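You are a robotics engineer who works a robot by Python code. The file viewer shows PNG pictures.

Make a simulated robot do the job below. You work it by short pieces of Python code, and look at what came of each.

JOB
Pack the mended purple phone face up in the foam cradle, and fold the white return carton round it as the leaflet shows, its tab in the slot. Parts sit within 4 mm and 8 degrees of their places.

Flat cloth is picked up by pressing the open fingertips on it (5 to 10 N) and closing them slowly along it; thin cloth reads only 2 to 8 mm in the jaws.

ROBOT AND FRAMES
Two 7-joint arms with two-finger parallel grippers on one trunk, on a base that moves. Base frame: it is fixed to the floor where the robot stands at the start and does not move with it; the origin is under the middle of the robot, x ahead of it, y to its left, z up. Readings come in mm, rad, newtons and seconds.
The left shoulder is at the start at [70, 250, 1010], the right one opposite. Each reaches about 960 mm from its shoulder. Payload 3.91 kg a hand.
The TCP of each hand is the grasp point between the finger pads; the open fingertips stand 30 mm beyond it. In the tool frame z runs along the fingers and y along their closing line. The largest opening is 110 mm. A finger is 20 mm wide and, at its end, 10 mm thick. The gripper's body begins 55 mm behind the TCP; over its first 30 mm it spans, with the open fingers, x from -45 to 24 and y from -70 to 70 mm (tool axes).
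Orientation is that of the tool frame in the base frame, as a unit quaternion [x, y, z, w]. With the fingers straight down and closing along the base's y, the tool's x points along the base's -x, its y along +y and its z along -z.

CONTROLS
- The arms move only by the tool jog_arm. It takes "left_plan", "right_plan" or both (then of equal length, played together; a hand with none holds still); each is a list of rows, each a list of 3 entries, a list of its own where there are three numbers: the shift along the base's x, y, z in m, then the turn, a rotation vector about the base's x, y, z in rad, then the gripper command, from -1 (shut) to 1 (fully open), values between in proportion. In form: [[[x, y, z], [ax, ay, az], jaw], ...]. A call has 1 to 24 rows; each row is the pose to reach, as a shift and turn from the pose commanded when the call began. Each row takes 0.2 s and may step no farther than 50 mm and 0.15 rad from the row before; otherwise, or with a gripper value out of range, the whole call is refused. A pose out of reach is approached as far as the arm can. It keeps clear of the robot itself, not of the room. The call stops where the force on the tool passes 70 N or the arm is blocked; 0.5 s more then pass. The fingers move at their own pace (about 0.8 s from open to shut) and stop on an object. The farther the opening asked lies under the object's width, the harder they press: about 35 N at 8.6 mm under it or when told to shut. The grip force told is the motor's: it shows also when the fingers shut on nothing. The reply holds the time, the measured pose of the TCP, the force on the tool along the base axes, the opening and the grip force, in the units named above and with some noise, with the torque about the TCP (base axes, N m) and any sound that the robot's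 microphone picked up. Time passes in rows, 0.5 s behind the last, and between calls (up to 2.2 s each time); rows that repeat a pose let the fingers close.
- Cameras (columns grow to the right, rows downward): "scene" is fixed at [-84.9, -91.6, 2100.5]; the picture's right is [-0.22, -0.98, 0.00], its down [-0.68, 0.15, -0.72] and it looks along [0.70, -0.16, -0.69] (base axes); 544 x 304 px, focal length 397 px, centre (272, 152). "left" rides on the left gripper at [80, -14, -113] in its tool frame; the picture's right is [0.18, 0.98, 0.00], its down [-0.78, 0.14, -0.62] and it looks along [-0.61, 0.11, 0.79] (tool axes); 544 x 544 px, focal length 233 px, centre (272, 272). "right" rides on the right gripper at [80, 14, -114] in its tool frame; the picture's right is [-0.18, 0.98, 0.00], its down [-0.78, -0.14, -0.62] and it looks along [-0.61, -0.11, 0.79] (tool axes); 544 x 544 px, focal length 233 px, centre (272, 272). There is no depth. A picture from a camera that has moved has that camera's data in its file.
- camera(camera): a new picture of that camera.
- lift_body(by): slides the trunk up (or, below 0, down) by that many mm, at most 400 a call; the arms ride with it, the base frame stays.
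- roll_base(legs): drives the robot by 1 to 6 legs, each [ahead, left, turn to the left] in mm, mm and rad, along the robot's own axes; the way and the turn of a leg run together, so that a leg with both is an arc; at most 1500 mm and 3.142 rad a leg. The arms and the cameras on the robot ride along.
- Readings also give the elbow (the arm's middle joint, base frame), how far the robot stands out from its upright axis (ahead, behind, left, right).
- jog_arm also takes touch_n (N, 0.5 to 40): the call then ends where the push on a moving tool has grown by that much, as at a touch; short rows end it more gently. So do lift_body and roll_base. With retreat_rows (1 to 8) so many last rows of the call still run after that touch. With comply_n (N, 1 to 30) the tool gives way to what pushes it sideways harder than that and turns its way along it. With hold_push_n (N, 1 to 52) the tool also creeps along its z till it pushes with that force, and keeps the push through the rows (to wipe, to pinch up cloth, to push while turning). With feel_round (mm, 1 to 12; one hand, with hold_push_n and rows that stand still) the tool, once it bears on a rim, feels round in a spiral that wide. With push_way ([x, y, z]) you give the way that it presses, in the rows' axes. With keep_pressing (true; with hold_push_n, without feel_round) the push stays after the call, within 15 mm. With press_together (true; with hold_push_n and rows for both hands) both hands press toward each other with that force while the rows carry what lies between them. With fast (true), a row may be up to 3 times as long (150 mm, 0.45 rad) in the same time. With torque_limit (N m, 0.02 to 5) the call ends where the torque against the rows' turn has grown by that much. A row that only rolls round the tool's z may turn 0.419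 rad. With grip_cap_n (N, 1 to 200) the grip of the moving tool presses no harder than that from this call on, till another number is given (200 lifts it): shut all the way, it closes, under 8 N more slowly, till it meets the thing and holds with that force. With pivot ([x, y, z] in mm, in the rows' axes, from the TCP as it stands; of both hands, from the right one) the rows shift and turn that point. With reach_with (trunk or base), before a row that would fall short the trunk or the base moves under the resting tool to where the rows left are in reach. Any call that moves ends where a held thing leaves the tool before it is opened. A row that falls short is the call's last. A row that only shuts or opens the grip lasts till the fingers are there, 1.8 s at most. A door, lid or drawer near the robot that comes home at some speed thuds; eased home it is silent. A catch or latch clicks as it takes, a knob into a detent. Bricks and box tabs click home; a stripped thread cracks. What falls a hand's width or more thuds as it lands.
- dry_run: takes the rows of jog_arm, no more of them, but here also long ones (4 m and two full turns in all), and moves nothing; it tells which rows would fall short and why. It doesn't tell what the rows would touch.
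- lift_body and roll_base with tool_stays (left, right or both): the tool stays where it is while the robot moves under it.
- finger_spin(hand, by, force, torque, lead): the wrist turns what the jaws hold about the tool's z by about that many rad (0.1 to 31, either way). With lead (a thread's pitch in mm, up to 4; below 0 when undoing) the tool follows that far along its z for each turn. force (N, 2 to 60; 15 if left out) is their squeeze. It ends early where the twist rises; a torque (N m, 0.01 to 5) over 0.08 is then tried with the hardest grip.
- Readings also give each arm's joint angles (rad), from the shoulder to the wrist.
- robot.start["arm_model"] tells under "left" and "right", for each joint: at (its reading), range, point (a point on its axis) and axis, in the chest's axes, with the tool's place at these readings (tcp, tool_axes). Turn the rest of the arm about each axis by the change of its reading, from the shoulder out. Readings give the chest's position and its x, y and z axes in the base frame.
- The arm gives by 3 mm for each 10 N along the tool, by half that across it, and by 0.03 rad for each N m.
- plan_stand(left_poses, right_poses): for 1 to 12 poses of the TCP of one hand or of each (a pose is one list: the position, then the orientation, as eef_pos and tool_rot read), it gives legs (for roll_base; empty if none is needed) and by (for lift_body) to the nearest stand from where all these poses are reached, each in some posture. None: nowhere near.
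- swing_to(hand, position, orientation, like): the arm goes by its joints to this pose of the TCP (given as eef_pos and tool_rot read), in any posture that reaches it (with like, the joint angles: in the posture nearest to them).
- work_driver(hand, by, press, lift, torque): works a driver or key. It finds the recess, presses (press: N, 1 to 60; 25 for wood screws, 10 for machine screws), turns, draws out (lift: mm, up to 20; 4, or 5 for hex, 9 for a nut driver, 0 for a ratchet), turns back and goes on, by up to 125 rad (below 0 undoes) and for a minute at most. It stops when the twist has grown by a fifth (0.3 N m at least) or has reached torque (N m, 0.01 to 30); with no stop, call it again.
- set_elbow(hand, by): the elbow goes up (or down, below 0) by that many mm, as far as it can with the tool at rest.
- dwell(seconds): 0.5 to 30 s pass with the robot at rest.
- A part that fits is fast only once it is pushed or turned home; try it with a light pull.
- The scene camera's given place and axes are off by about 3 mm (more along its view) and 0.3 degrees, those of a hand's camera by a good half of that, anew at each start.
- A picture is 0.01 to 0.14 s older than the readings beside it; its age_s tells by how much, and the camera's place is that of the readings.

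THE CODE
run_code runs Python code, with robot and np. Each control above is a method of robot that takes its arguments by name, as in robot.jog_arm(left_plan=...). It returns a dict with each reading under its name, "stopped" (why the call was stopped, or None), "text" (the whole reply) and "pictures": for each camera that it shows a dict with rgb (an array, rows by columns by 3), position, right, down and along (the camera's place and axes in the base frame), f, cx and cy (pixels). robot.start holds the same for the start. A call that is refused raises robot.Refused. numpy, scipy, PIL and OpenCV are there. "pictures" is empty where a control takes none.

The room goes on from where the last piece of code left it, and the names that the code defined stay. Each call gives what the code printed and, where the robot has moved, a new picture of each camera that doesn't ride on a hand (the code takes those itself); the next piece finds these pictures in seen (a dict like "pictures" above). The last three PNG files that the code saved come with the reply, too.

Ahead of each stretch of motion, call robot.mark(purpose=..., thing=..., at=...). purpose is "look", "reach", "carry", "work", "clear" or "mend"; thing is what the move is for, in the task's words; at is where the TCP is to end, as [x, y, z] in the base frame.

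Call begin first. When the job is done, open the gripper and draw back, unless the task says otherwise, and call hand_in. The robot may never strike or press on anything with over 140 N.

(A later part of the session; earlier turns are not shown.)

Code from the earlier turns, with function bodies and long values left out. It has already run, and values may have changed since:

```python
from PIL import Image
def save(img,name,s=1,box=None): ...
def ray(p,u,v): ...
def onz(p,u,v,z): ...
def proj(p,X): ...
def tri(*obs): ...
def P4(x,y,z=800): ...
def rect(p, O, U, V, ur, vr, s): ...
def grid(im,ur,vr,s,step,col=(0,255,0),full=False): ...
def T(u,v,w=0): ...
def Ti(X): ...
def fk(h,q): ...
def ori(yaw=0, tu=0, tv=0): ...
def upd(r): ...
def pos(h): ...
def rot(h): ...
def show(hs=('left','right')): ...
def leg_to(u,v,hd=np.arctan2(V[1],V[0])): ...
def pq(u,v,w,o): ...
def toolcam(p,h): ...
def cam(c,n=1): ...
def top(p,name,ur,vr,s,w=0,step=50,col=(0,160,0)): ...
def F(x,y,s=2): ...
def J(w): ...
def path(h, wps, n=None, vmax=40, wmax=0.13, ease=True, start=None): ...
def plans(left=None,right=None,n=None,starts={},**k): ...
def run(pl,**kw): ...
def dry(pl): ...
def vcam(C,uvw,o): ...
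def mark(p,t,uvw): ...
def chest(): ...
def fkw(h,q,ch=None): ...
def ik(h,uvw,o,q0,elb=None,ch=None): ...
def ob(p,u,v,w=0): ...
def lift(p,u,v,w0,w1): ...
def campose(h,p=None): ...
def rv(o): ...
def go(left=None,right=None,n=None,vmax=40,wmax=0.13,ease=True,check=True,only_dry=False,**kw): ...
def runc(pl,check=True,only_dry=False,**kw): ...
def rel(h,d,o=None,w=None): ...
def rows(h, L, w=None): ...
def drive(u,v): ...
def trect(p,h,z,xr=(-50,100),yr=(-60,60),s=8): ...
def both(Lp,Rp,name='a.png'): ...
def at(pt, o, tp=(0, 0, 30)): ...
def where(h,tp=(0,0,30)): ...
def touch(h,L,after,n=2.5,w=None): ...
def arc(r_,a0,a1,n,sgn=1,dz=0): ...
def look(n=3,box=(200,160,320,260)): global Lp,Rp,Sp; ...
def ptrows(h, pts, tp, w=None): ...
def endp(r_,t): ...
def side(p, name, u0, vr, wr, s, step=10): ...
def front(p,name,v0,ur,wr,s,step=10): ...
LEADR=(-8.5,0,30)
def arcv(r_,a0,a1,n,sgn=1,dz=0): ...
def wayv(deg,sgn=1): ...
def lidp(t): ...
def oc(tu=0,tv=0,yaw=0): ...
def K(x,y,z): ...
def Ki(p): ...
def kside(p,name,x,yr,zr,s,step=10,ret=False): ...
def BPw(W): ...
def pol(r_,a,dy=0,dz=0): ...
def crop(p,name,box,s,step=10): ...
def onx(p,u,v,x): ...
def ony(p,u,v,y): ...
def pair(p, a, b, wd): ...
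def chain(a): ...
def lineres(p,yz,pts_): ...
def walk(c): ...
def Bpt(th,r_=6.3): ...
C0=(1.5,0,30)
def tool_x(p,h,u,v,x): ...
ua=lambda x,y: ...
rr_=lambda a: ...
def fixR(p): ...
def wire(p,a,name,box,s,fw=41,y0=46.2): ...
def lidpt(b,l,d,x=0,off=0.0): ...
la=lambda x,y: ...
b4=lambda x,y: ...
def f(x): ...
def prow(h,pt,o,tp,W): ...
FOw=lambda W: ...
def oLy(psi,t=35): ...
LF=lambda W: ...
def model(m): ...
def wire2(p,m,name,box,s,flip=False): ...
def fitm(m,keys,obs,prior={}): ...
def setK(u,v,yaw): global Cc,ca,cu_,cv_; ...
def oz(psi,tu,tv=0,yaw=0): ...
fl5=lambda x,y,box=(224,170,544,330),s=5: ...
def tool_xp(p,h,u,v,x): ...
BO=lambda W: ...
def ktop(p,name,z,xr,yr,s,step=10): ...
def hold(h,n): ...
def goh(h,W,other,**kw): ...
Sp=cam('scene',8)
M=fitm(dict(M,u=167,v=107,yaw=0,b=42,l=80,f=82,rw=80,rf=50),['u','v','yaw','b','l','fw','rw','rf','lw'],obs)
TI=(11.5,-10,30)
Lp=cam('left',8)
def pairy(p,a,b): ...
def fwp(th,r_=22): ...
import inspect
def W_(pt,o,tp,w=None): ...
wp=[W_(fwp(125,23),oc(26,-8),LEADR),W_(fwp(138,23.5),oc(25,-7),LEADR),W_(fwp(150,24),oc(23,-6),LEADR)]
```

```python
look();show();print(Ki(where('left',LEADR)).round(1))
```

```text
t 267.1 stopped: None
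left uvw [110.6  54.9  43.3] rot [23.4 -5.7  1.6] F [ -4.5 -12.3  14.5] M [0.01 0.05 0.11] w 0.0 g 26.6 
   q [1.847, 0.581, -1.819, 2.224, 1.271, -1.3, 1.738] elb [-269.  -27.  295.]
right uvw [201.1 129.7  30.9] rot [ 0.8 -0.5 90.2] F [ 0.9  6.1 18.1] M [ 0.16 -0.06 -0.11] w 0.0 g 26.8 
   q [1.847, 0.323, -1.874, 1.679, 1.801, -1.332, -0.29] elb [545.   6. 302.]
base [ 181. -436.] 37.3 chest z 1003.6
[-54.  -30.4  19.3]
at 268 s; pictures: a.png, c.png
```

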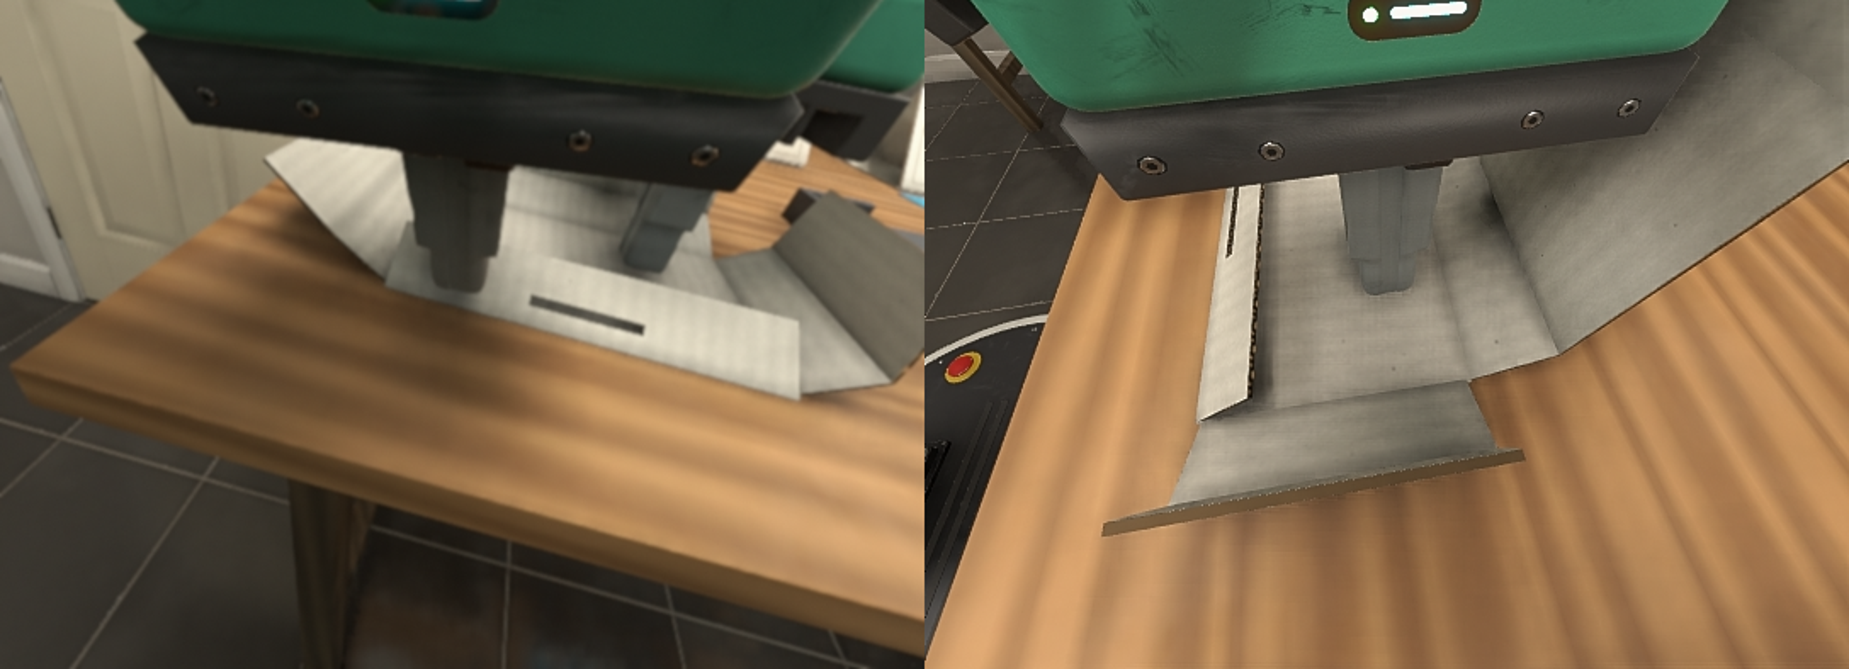

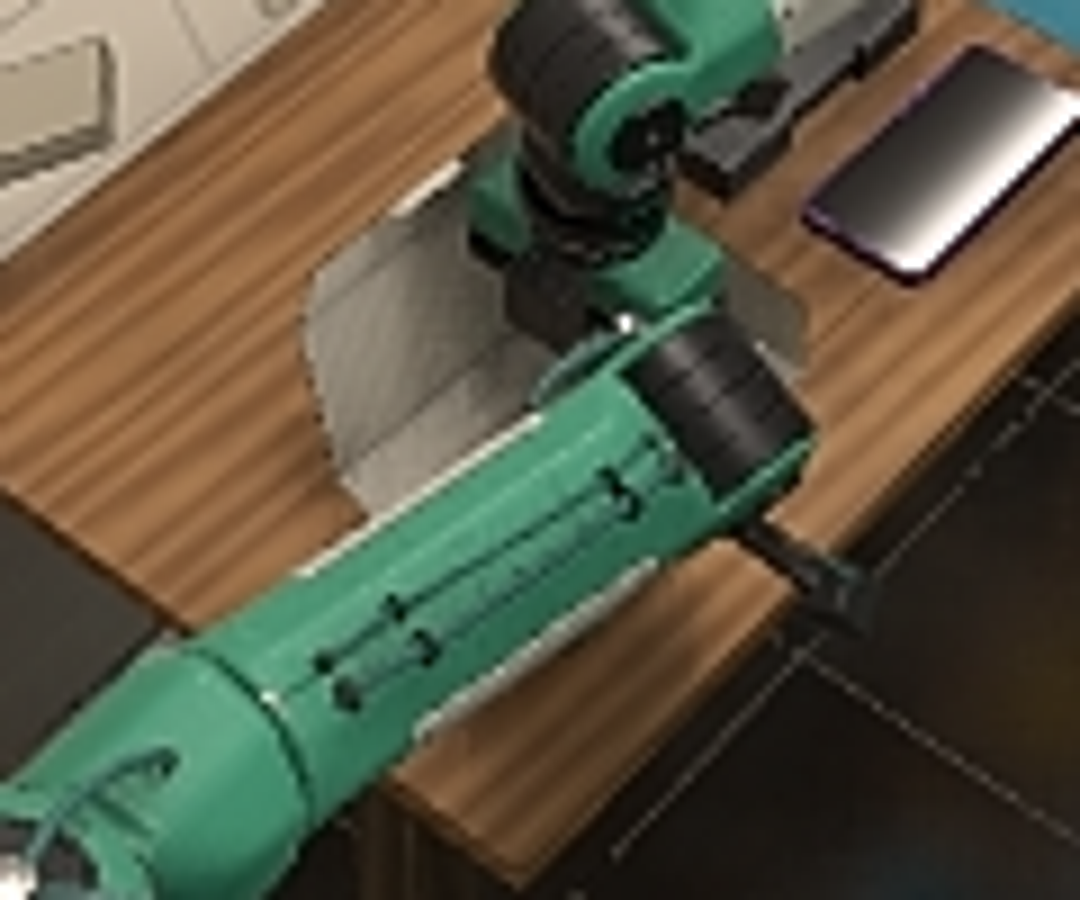

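```python
import linecache
def WP(pt,o,tp,w=None): return (at(pt,o,tp),o,w)
mark('mend','left side wall of the white return carton',at(K(-75,-72,30),oc(31,-9),LEADR))
Lr=[prow('left',fwp(th,r_),oc(t,-8),LEADR,0) for th,r_,t in[(122,24,25),(95,25,27),(66,28,29)]]+[prow('left',K(-64,-70,29),oc(31,-9),LEADR,0)]
runc({'left':Lr,'right':hold('right',len(Lr))});print(Ki(where('left',LEADR)).round(1))
look()
```

```text
["left joints allow a turn about the tool's z of: [5.585, -1.396]", "right joints allow a turn about the tool's z of: [3.665, -2.618]"]
t 269.6 stopped: None
left uvw [101.7  11.9  49.1] rot [31.2 -8.6  3.2] F [0.5 0.4 0.9] M [-0.03 -0.   -0.02] w 0.0 g 26.6 
   q [1.864, 0.607, -1.829, 2.421, 1.084, -1.353, 1.969] elb [-278.  -35.  298.]
right uvw [201.1 129.6  30.9] rot [ 0.4 -0.4 90.3] F [ 1.2  3.5 19.1] M [ 0.06 -0.04 -0.03] w 0.0 g 27.2 
   q [1.85, 0.323, -1.873, 1.684, 1.806, -1.333, -0.29] elb [545.   5. 305.]
base [ 181. -436.] 37.3 chest z 1002.6
left meas-cmd [ 1.5 -0.2 -1. ]
right meas-cmd [0.3 1.6 8.7]
[-62.6 -70.2  28.1]
at 270 s; pictures: scene, a.png, c.png
```

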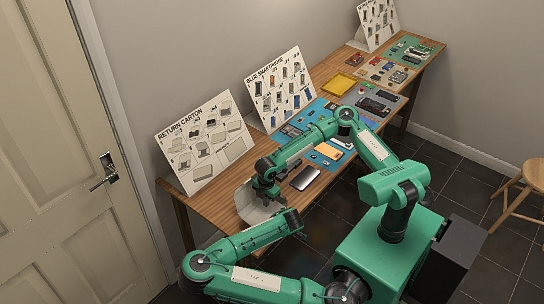

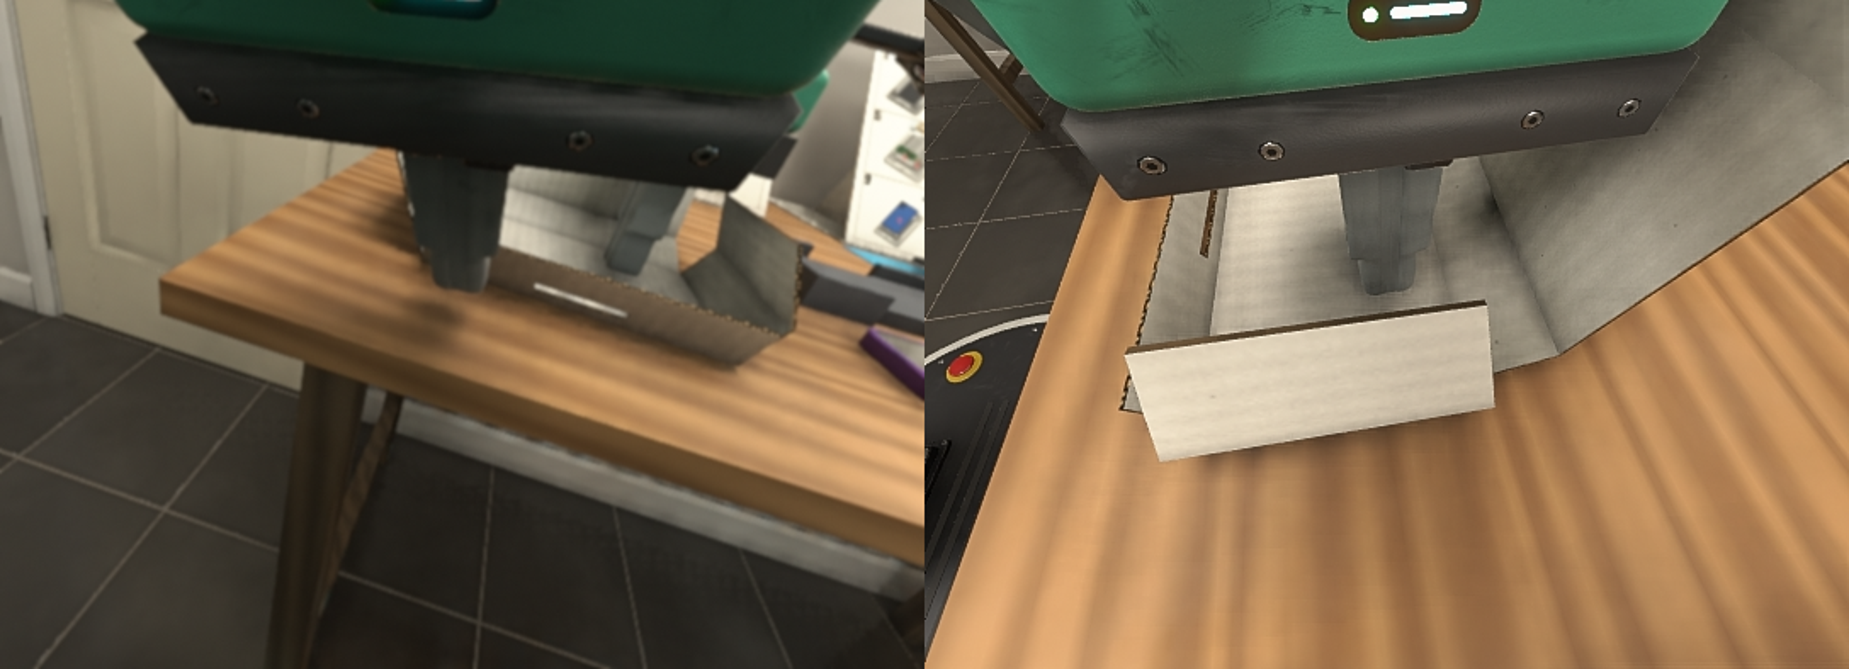

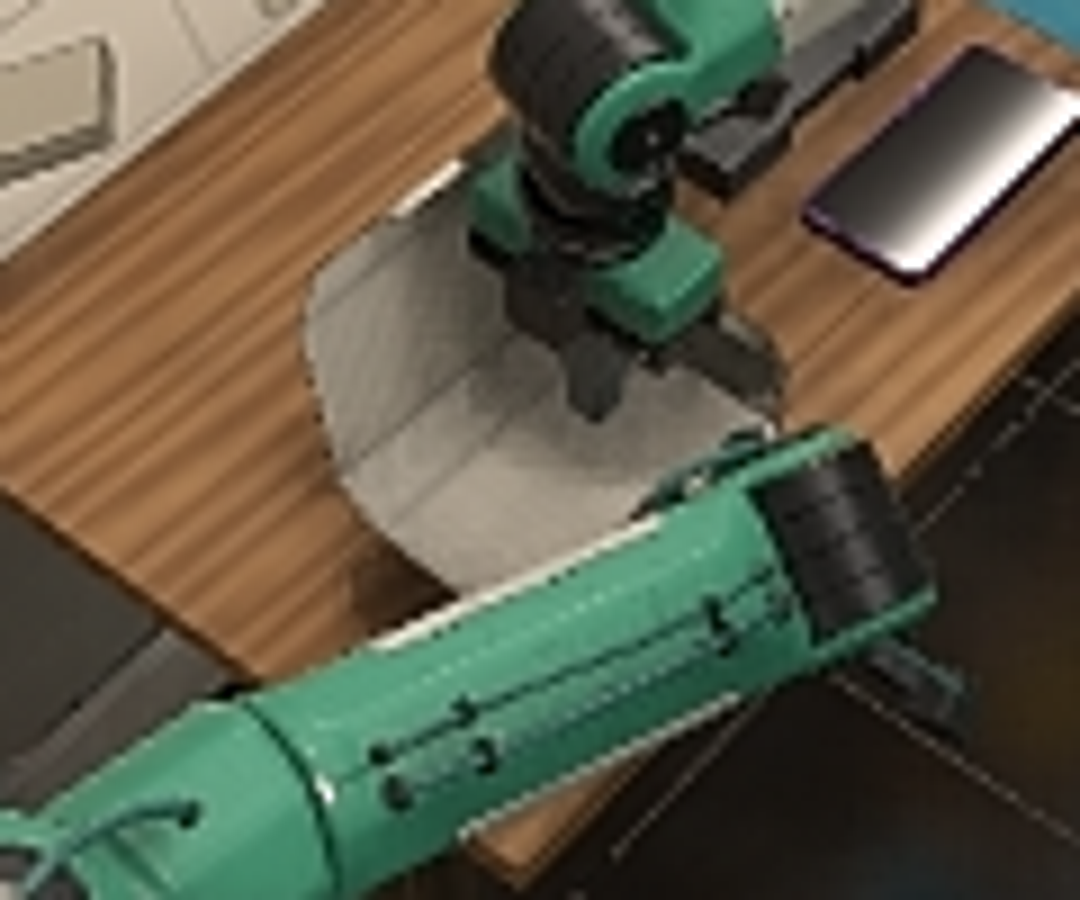

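```python
look(6);Rp=fixR(cam('right',6))
obs=[(Rp,'WbR',ua(1494,407)),(Rp,'WfR',ua(1160,460)),(Rp,'F1R',ua(1121,408)),(Rp,'HR',ua(1559,354)),(Rp,('HR','CR'),ua(1848,160)),(Rp,('F0L','F0R'),ua(1217,280)),(Rp,('F1L','F1R'),ua(1170,200)),
(Lp,'F0R',la(736,365)),(Lp,'B0R',la(682,270)),(Lp,'WbR',la(717,250)),(Lp,'WfR',la(797,327)),(Lp,'F1R',la(783,336))]
M=fitm(dict(M,u=166,v=105,yaw=0.5,b=30,l=78,fw=65,rw=65),['u','v','yaw','b','l','fw','rw'],obs)
print(ony(Rp,*ua(1160,460),-44.5).round(1),ony(Rp,*ua(1494,407),44.5).round(1))
print(ony(Rp,*ua(1126,350),-37).round(1),ony(Rp,*ua(1485,302),37).round(1))
```

```text
{'u': 165.8, 'v': 108.8, 'yaw': -1.9, 'b': 31.5, 'l': 79.3, 'f': 79.9, 't': 87.0, 'fw': 68.0, 'rw': 60.9, 'rf': 48.6, 'lw': 50.6, 'lf': 58.4} [-1.   0.2  0.1  0.6  1.6  1.5 -0.9  0.9  0.  -0.1  0.3 -2.8  1.4  0.6
 -0.5 -1.6  1.5 -0.3 -1.5 -0.7  1.7]
[ 93.6 -44.5  28.2] [96.1 44.5 21. ]
[ 79.9 -37.   66.3] [82.6 37.  65.6]
at 270 s; pictures: a.png, c.png
```

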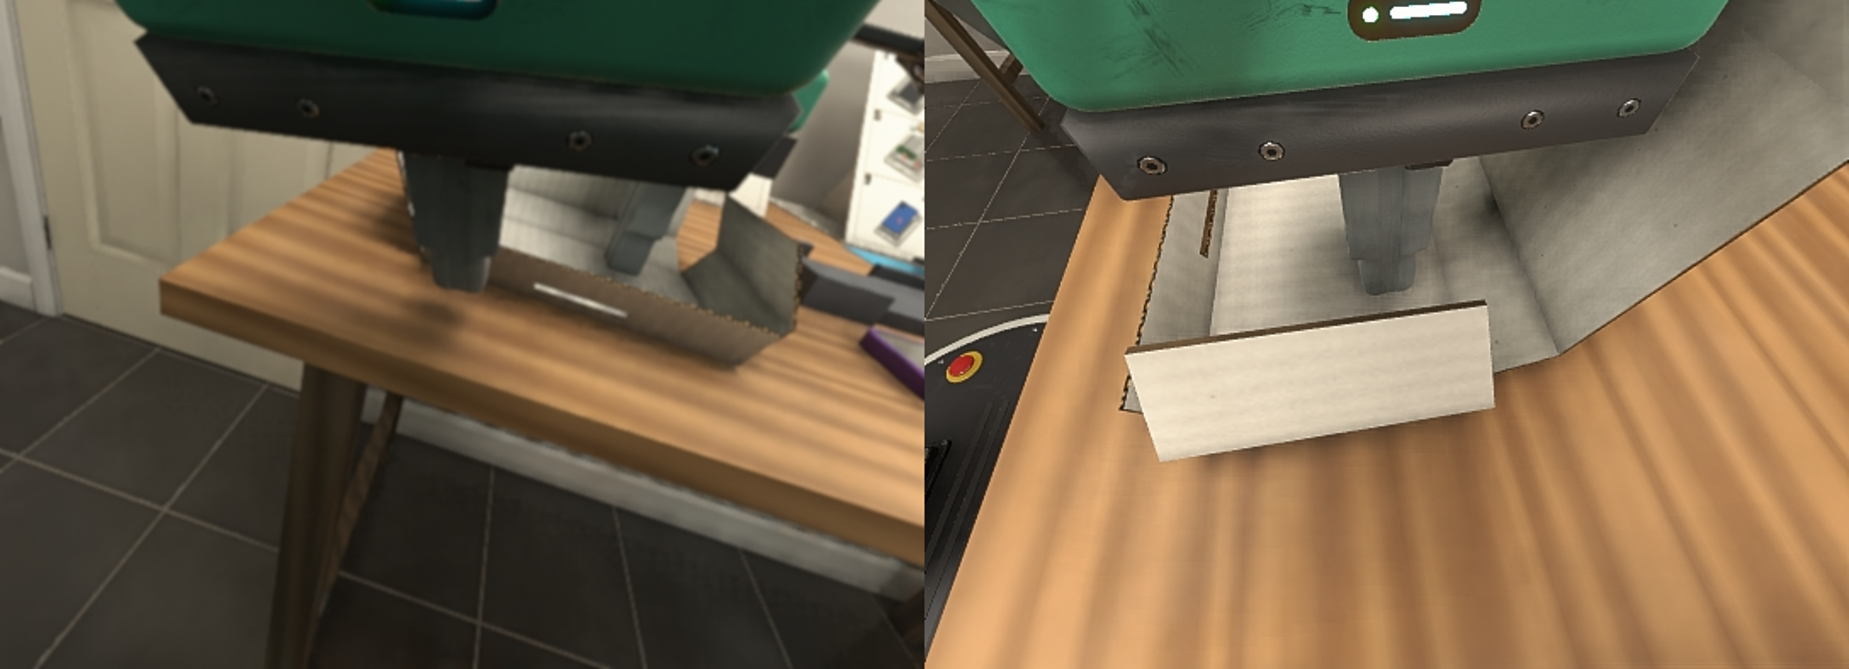

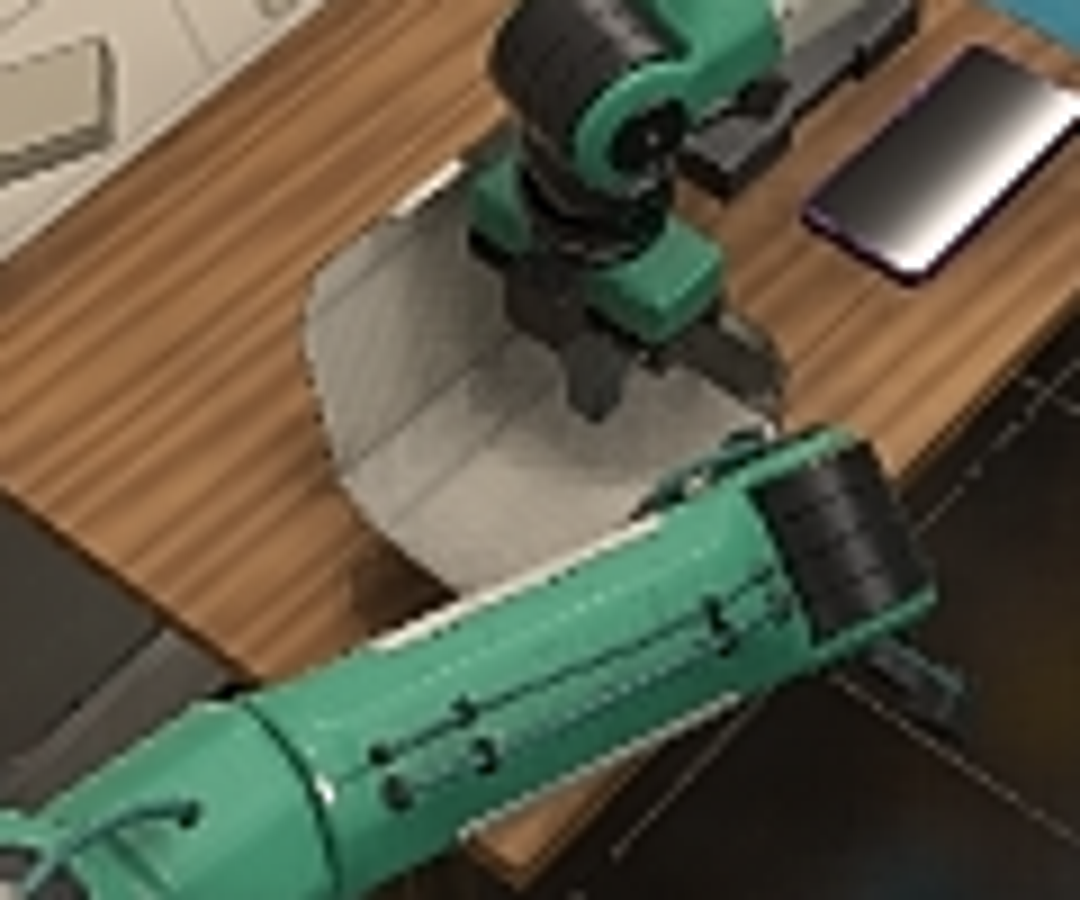

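```python
setK(165.8,108.3,-1.7);oV=oc(0,0,90);oA=oc(35);oA2=oc(35,-10)
mark('mend','left side wall of the white return carton',at(K(-72,-12,21),oA2,TI))
pts=[(K(x,y,z),oc(t,-l_),0) for x,y,z,t,l_ in[(-68,-88,20,32,13),(-94,-82,19,33,19),(-104,-58,17,34,25),(-103,-30,16,35,28),(-98,-14,16,35,26),(-91,-12,19.5,35,20),(-82,-12,21.5,35,13),(-74.5,-12,21.3,35,10),(-72.5,-12,20.7,35,10)]]
Lr=ptrows('left',pts,TI);r=runc({'left':Lr,'right':hold('right',len(Lr))});print(Ki(where('left',TI)).round(1))
if r:
    La=cam('left',3);Ra=cam('right',1)
    pts=[(K(-x,-12,z),oc(35,-l_),0) for x,z,l_ in[(80,22,10),(87,21.5,13),(89,21,14)]]
    Lr=ptrows('left',pts,TI);runc({'left':Lr,'right':hold('right',len(Lr))});print(Ki(where('left',TI)).round(1))
    look();both(La,Ra,'b.png')
```

```text
["left joints allow a turn about the tool's z of: [5.236, -2.094]", "right joints allow a turn about the tool's z of: [3.665, -2.618]"]
t 271.7 stopped: None
left uvw [78.5 90.3 49.5] rot [ 35.3 -10.4   1.4] F [-0.4  0.4  0.4] M [-0.01  0.02  0.01] w 0.0 g 27.0 
   q [1.843, 0.707, -1.868, 2.272, 0.997, -1.21, 1.754] elb [-311.  -55.  280.]
right uvw [201.7 129.2  31.5] rot [ 0.4 -0.4 90.4] F [ 1.8  2.8 18.5] M [ 0.07 -0.03 -0.05] w 0.0 g 27.1 
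   q [1.85, 0.323, -1.871, 1.684, 1.806, -1.335, -0.291] elb [545.   5. 305.]
base [ 181. -436.] 37.3 chest z 1002.3
left meas-cmd [ 1.  -0.9 -0.2]
right meas-cmd [0.9 1.3 9.3]
[-71.4 -12.6  20.6]
["left joints allow a turn about the tool's z of: [5.236, -1.396]", "right joints allow a turn about the tool's z of: [3.665, -2.618]"]
t 272.7 stopped: None
left uvw [60.  90.8 48.7] rot [ 35.4 -14.1   2.6] F [0.1 0.5 0.4] M [ 0.01 -0.03  0.03] w 0.0 g 27.4 
   q [1.838, 0.798, -1.874, 2.297, 0.977, -1.133, 1.737] elb [-341.  -79.  276.]
right uvw [201.7 129.2  31.5] rot [ 0.2 -0.1 90.5] F [ 0.7  2.2 19. ] M [ 0.03 -0.04 -0.02] w 0.0 g 27.2 
   q [1.85, 0.323, -1.871, 1.684, 1.806, -1.335, -0.291] elb [543.   5. 302.]
base [ 181. -436.] 37.3 chest z 1002.7
left meas-cmd [ 1.  -0.9 -0.1]
right meas-cmd [0.8 1.2 9.3]
[-88.  -12.5  21. ]
at 273 s; pictures: scene, a.png, c.png, b.png
```

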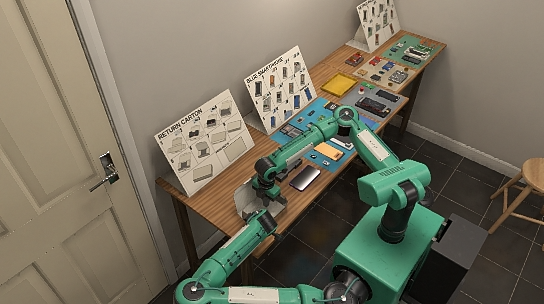

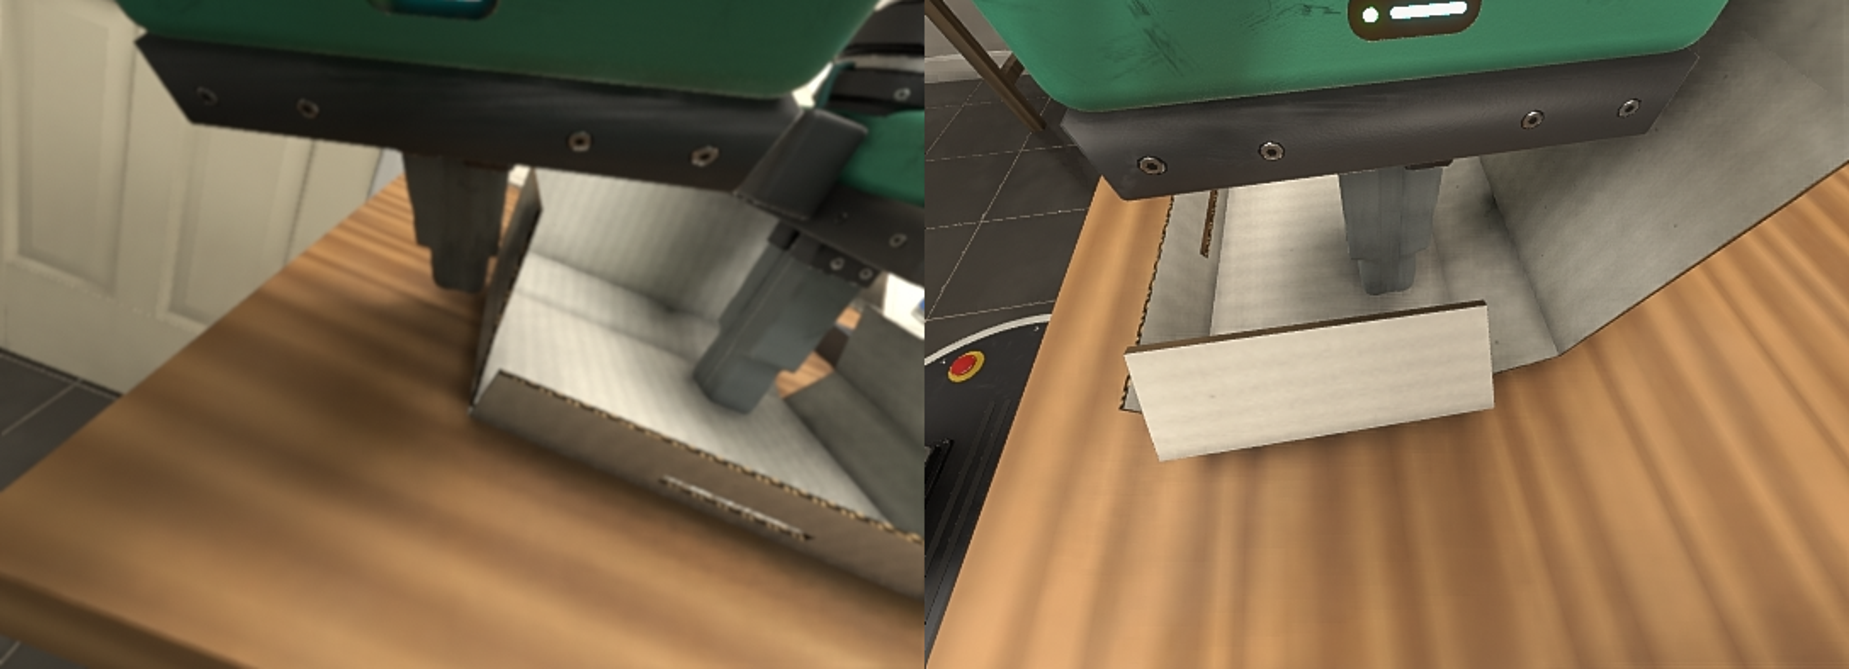

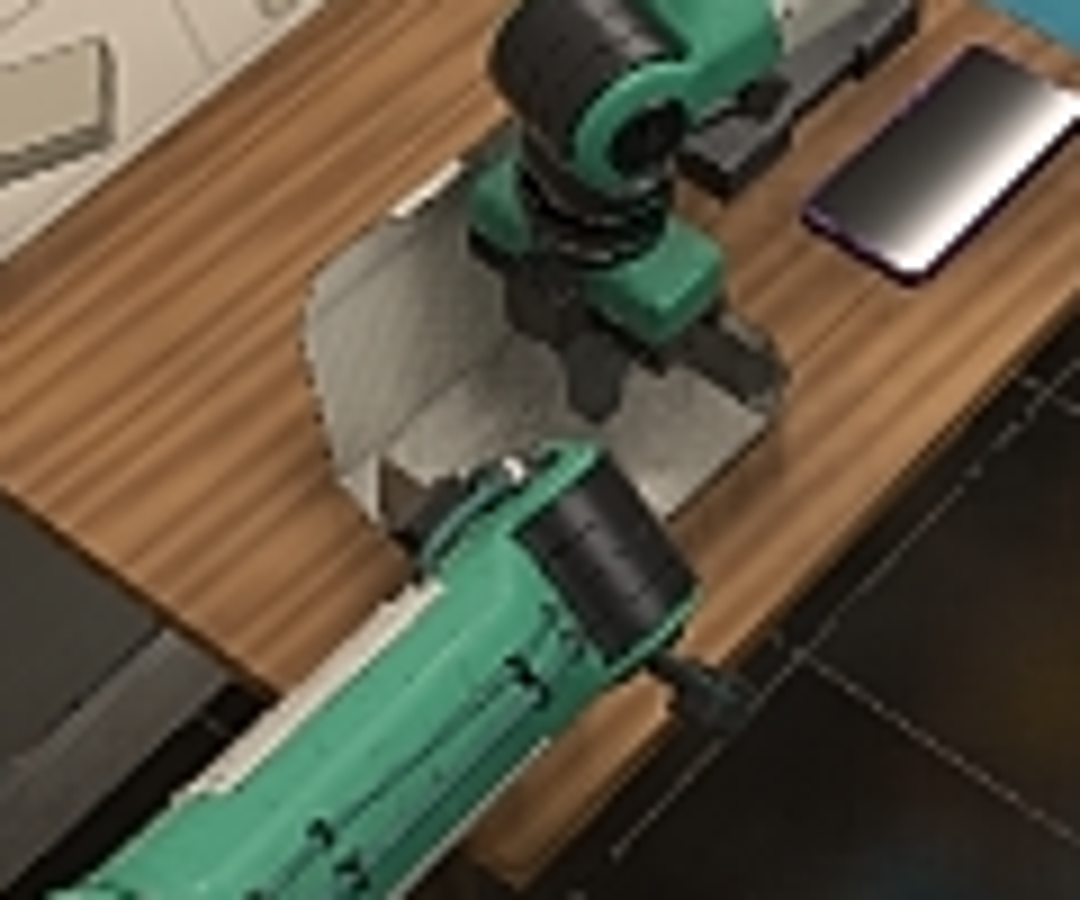

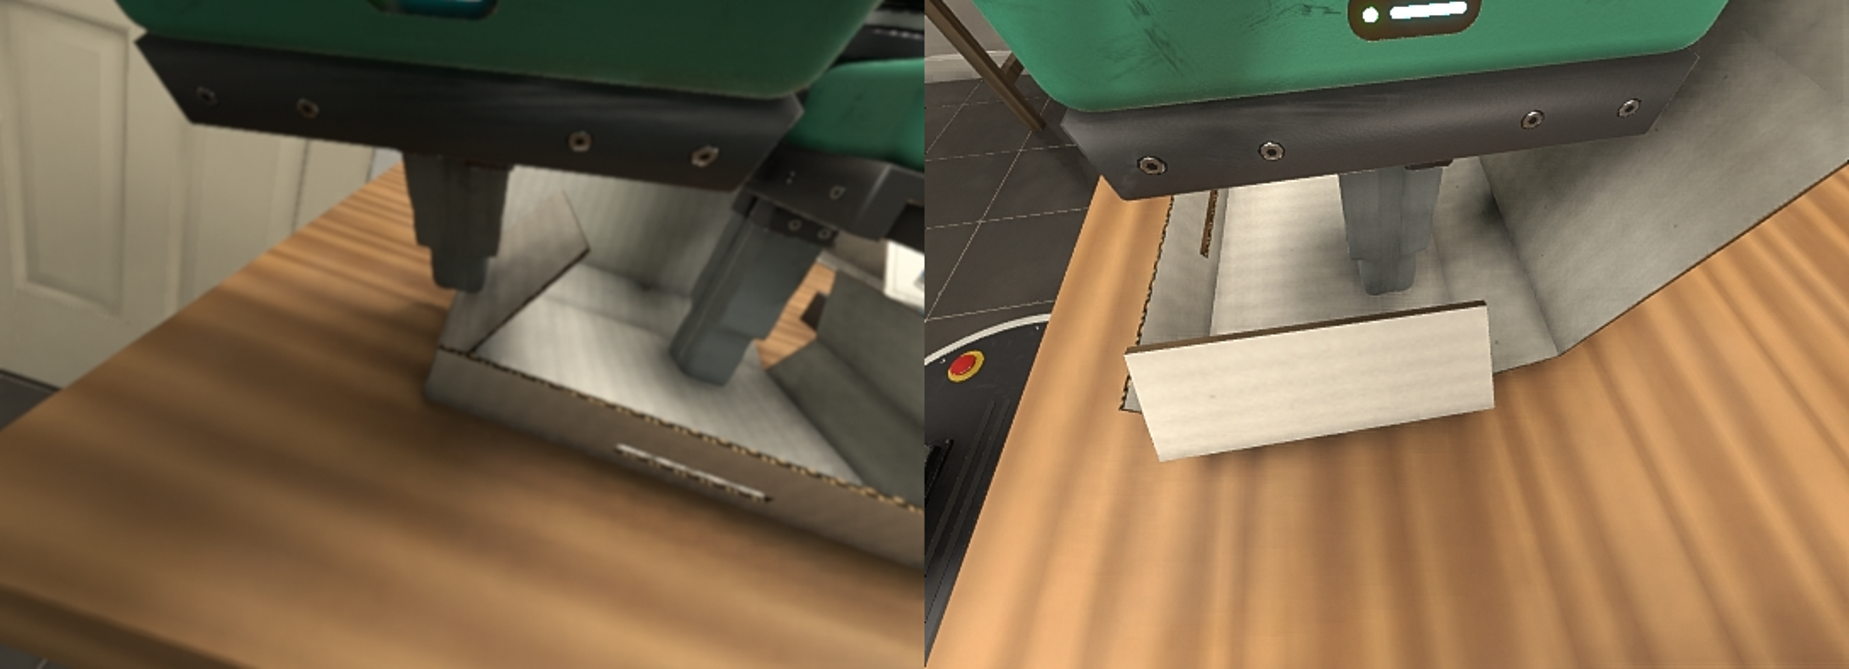

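```python
Lp=cam('left',8)
def zoom(p,name,box,s):
    im=Image.fromarray(p['rgb'][box[1]:box[3],box[0]:box[2]]).resize(((box[2]-box[0])*s,(box[3]-box[1])*s),Image.BICUBIC)
    save(np.array(im)[::-1,::-1],name)
print(ony(Lp,*la(470,412),-46.2).round(1),ony(Lp,*la(483,335),-44.5).round(1),ony(Lp,*la(541,208),-37).round(1),ony(Lp,*la(535,170),37).round(1))
print(ony(La,*la(426,397),-46.2).round(1),ony(La,*la(588,250),-37).round(1),ony(La,*la(564,191),37).round(1))
M.update(lw=84,lf=96,rf=72)
wire2(Lp,M,'a.png',(130,120,310,310),6,True);zoom(Lp,'b.png',(130,120,310,310),6)
```

```text
[-81.  -46.2  -0.2] [-87.1 -44.5  27.3] [-85.7 -37.   69.7] [-84.3  37.   67.8]
[-80.4 -46.2  -0.2] [-48.5 -37.   60.9] [-48.1  37.   61. ]
at 273 s; pictures: a.png, b.png
```

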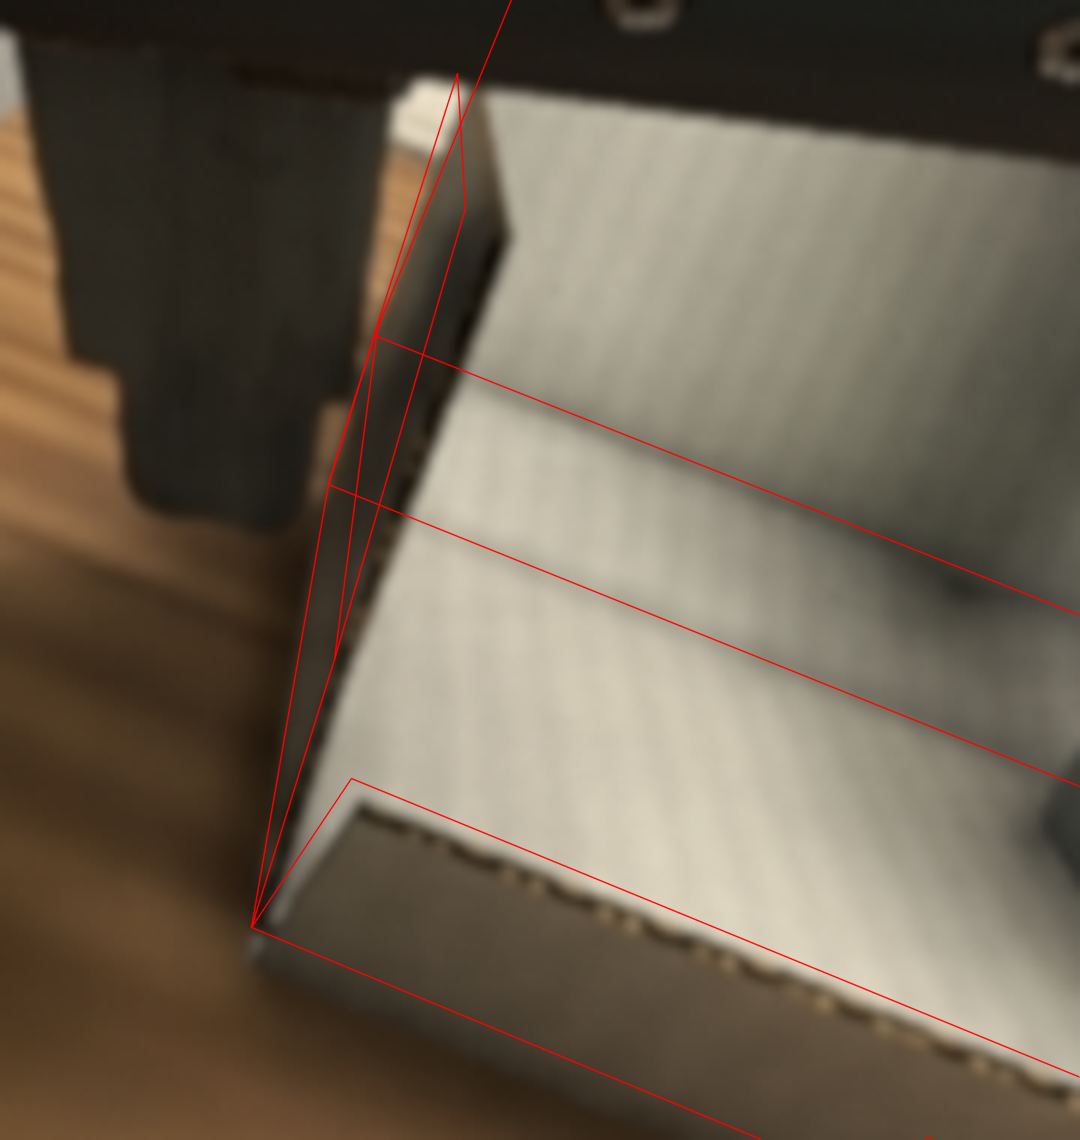

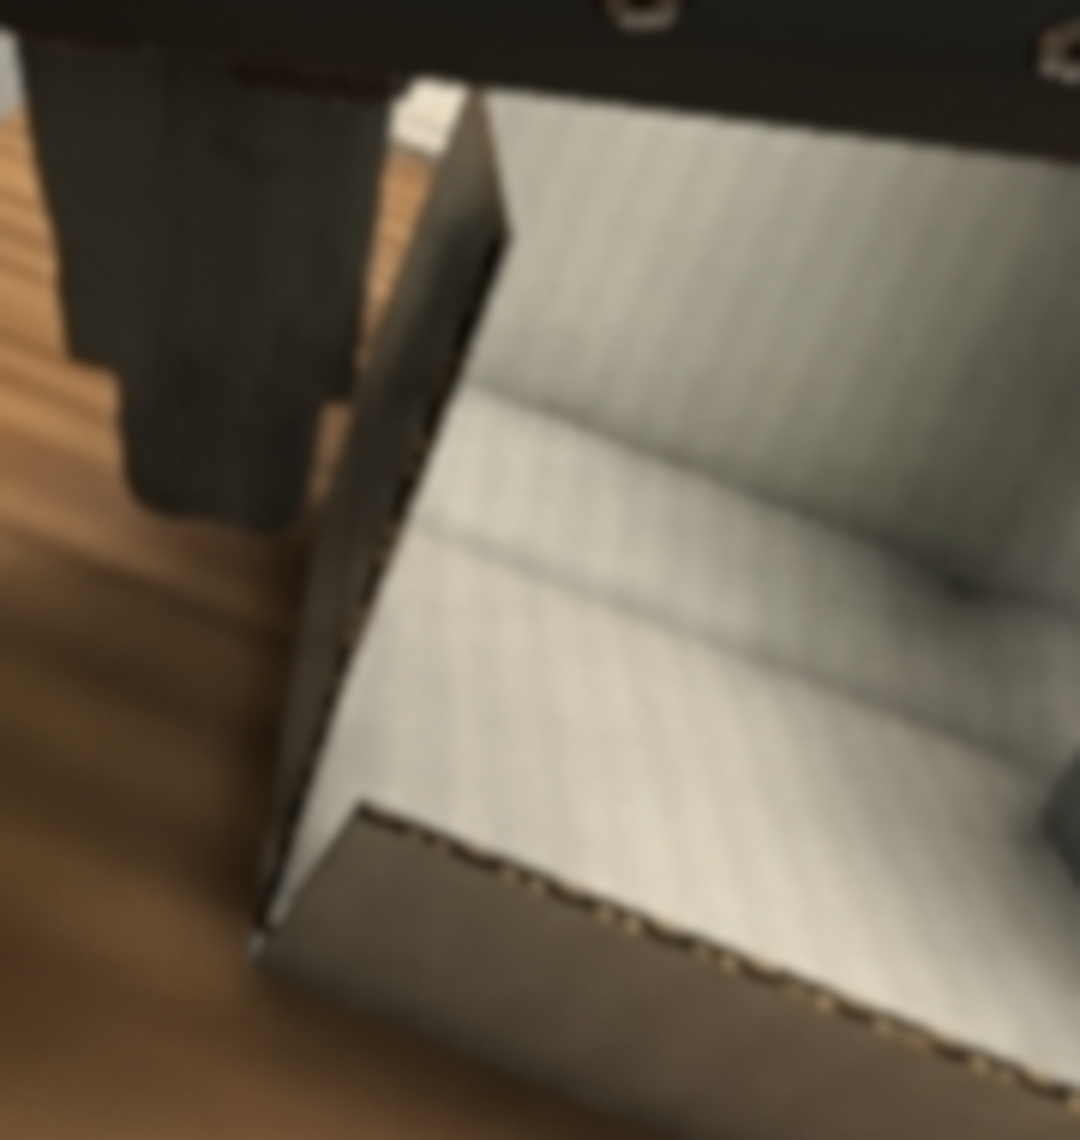

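```python
o90=ori(90)
CRg=np.array([418.5,204.3])
mark('reach','foam cradle',at((*CRg,7),o90,C0))
pc=Ki(where('right',C0));print(pc.round(1))
Rw=[WP(K(pc[0],pc[1]-1,14),oV,C0,0),WP(K(38,12,62),oV,C0,0),WP(K(62,8,84),oV,C0,10),WP(K(135,18,84),o90,C0,60),WP((385,180,68),o90,C0,84),WP((*CRg,36),o90,C0,84)]
Lw=[WP(K(-104,-12,34),oc(35,-24),TI,0)]
r=go(left=Lw,right=Rw,vmax=38)
look();Rp=fixR(cam('right',6));top(Rp,'b.png',(320,520),(130,280),6,24,10);print(where('right',C0).round(1))
```

```text
[36.7 22.1  1.5]
["left joints allow a turn about the tool's z of: [5.236, -1.396]", "right joints allow a turn about the tool's z of: [3.84, -2.269]"]
t 275.4 stopped: None
left uvw [42.1 91.3 58.5] rot [ 34.6 -23.8   5.6] F [-0.4 -0.2  0. ] M [-0.    0.01  0.  ] w 0.0 g 26.7 
   q [1.806, 0.942, -1.843, 2.32, 0.983, -0.969, 1.714] elb [-380. -117.  256.]
right uvw [418.1 205.3  66.4] rot [-0.4  0.1 90. ] F [-0.4 -0.8  0.5] M [-0.01 -0.01 -0.02] w 84.4 g 0.1 
   q [1.883, 0.693, -1.887, 1.576, 1.81, -1.463, -0.745] elb [674. -61. 297.]
base [ 181. -436.] 37.3 chest z 1003.8
left meas-cmd [ 2.6 -0.9  0.1]
right meas-cmd [1.1 1.  0.4]
[419.7 205.1  36.4]
at 275 s; pictures: scene, a.png, c.png, b.png
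```

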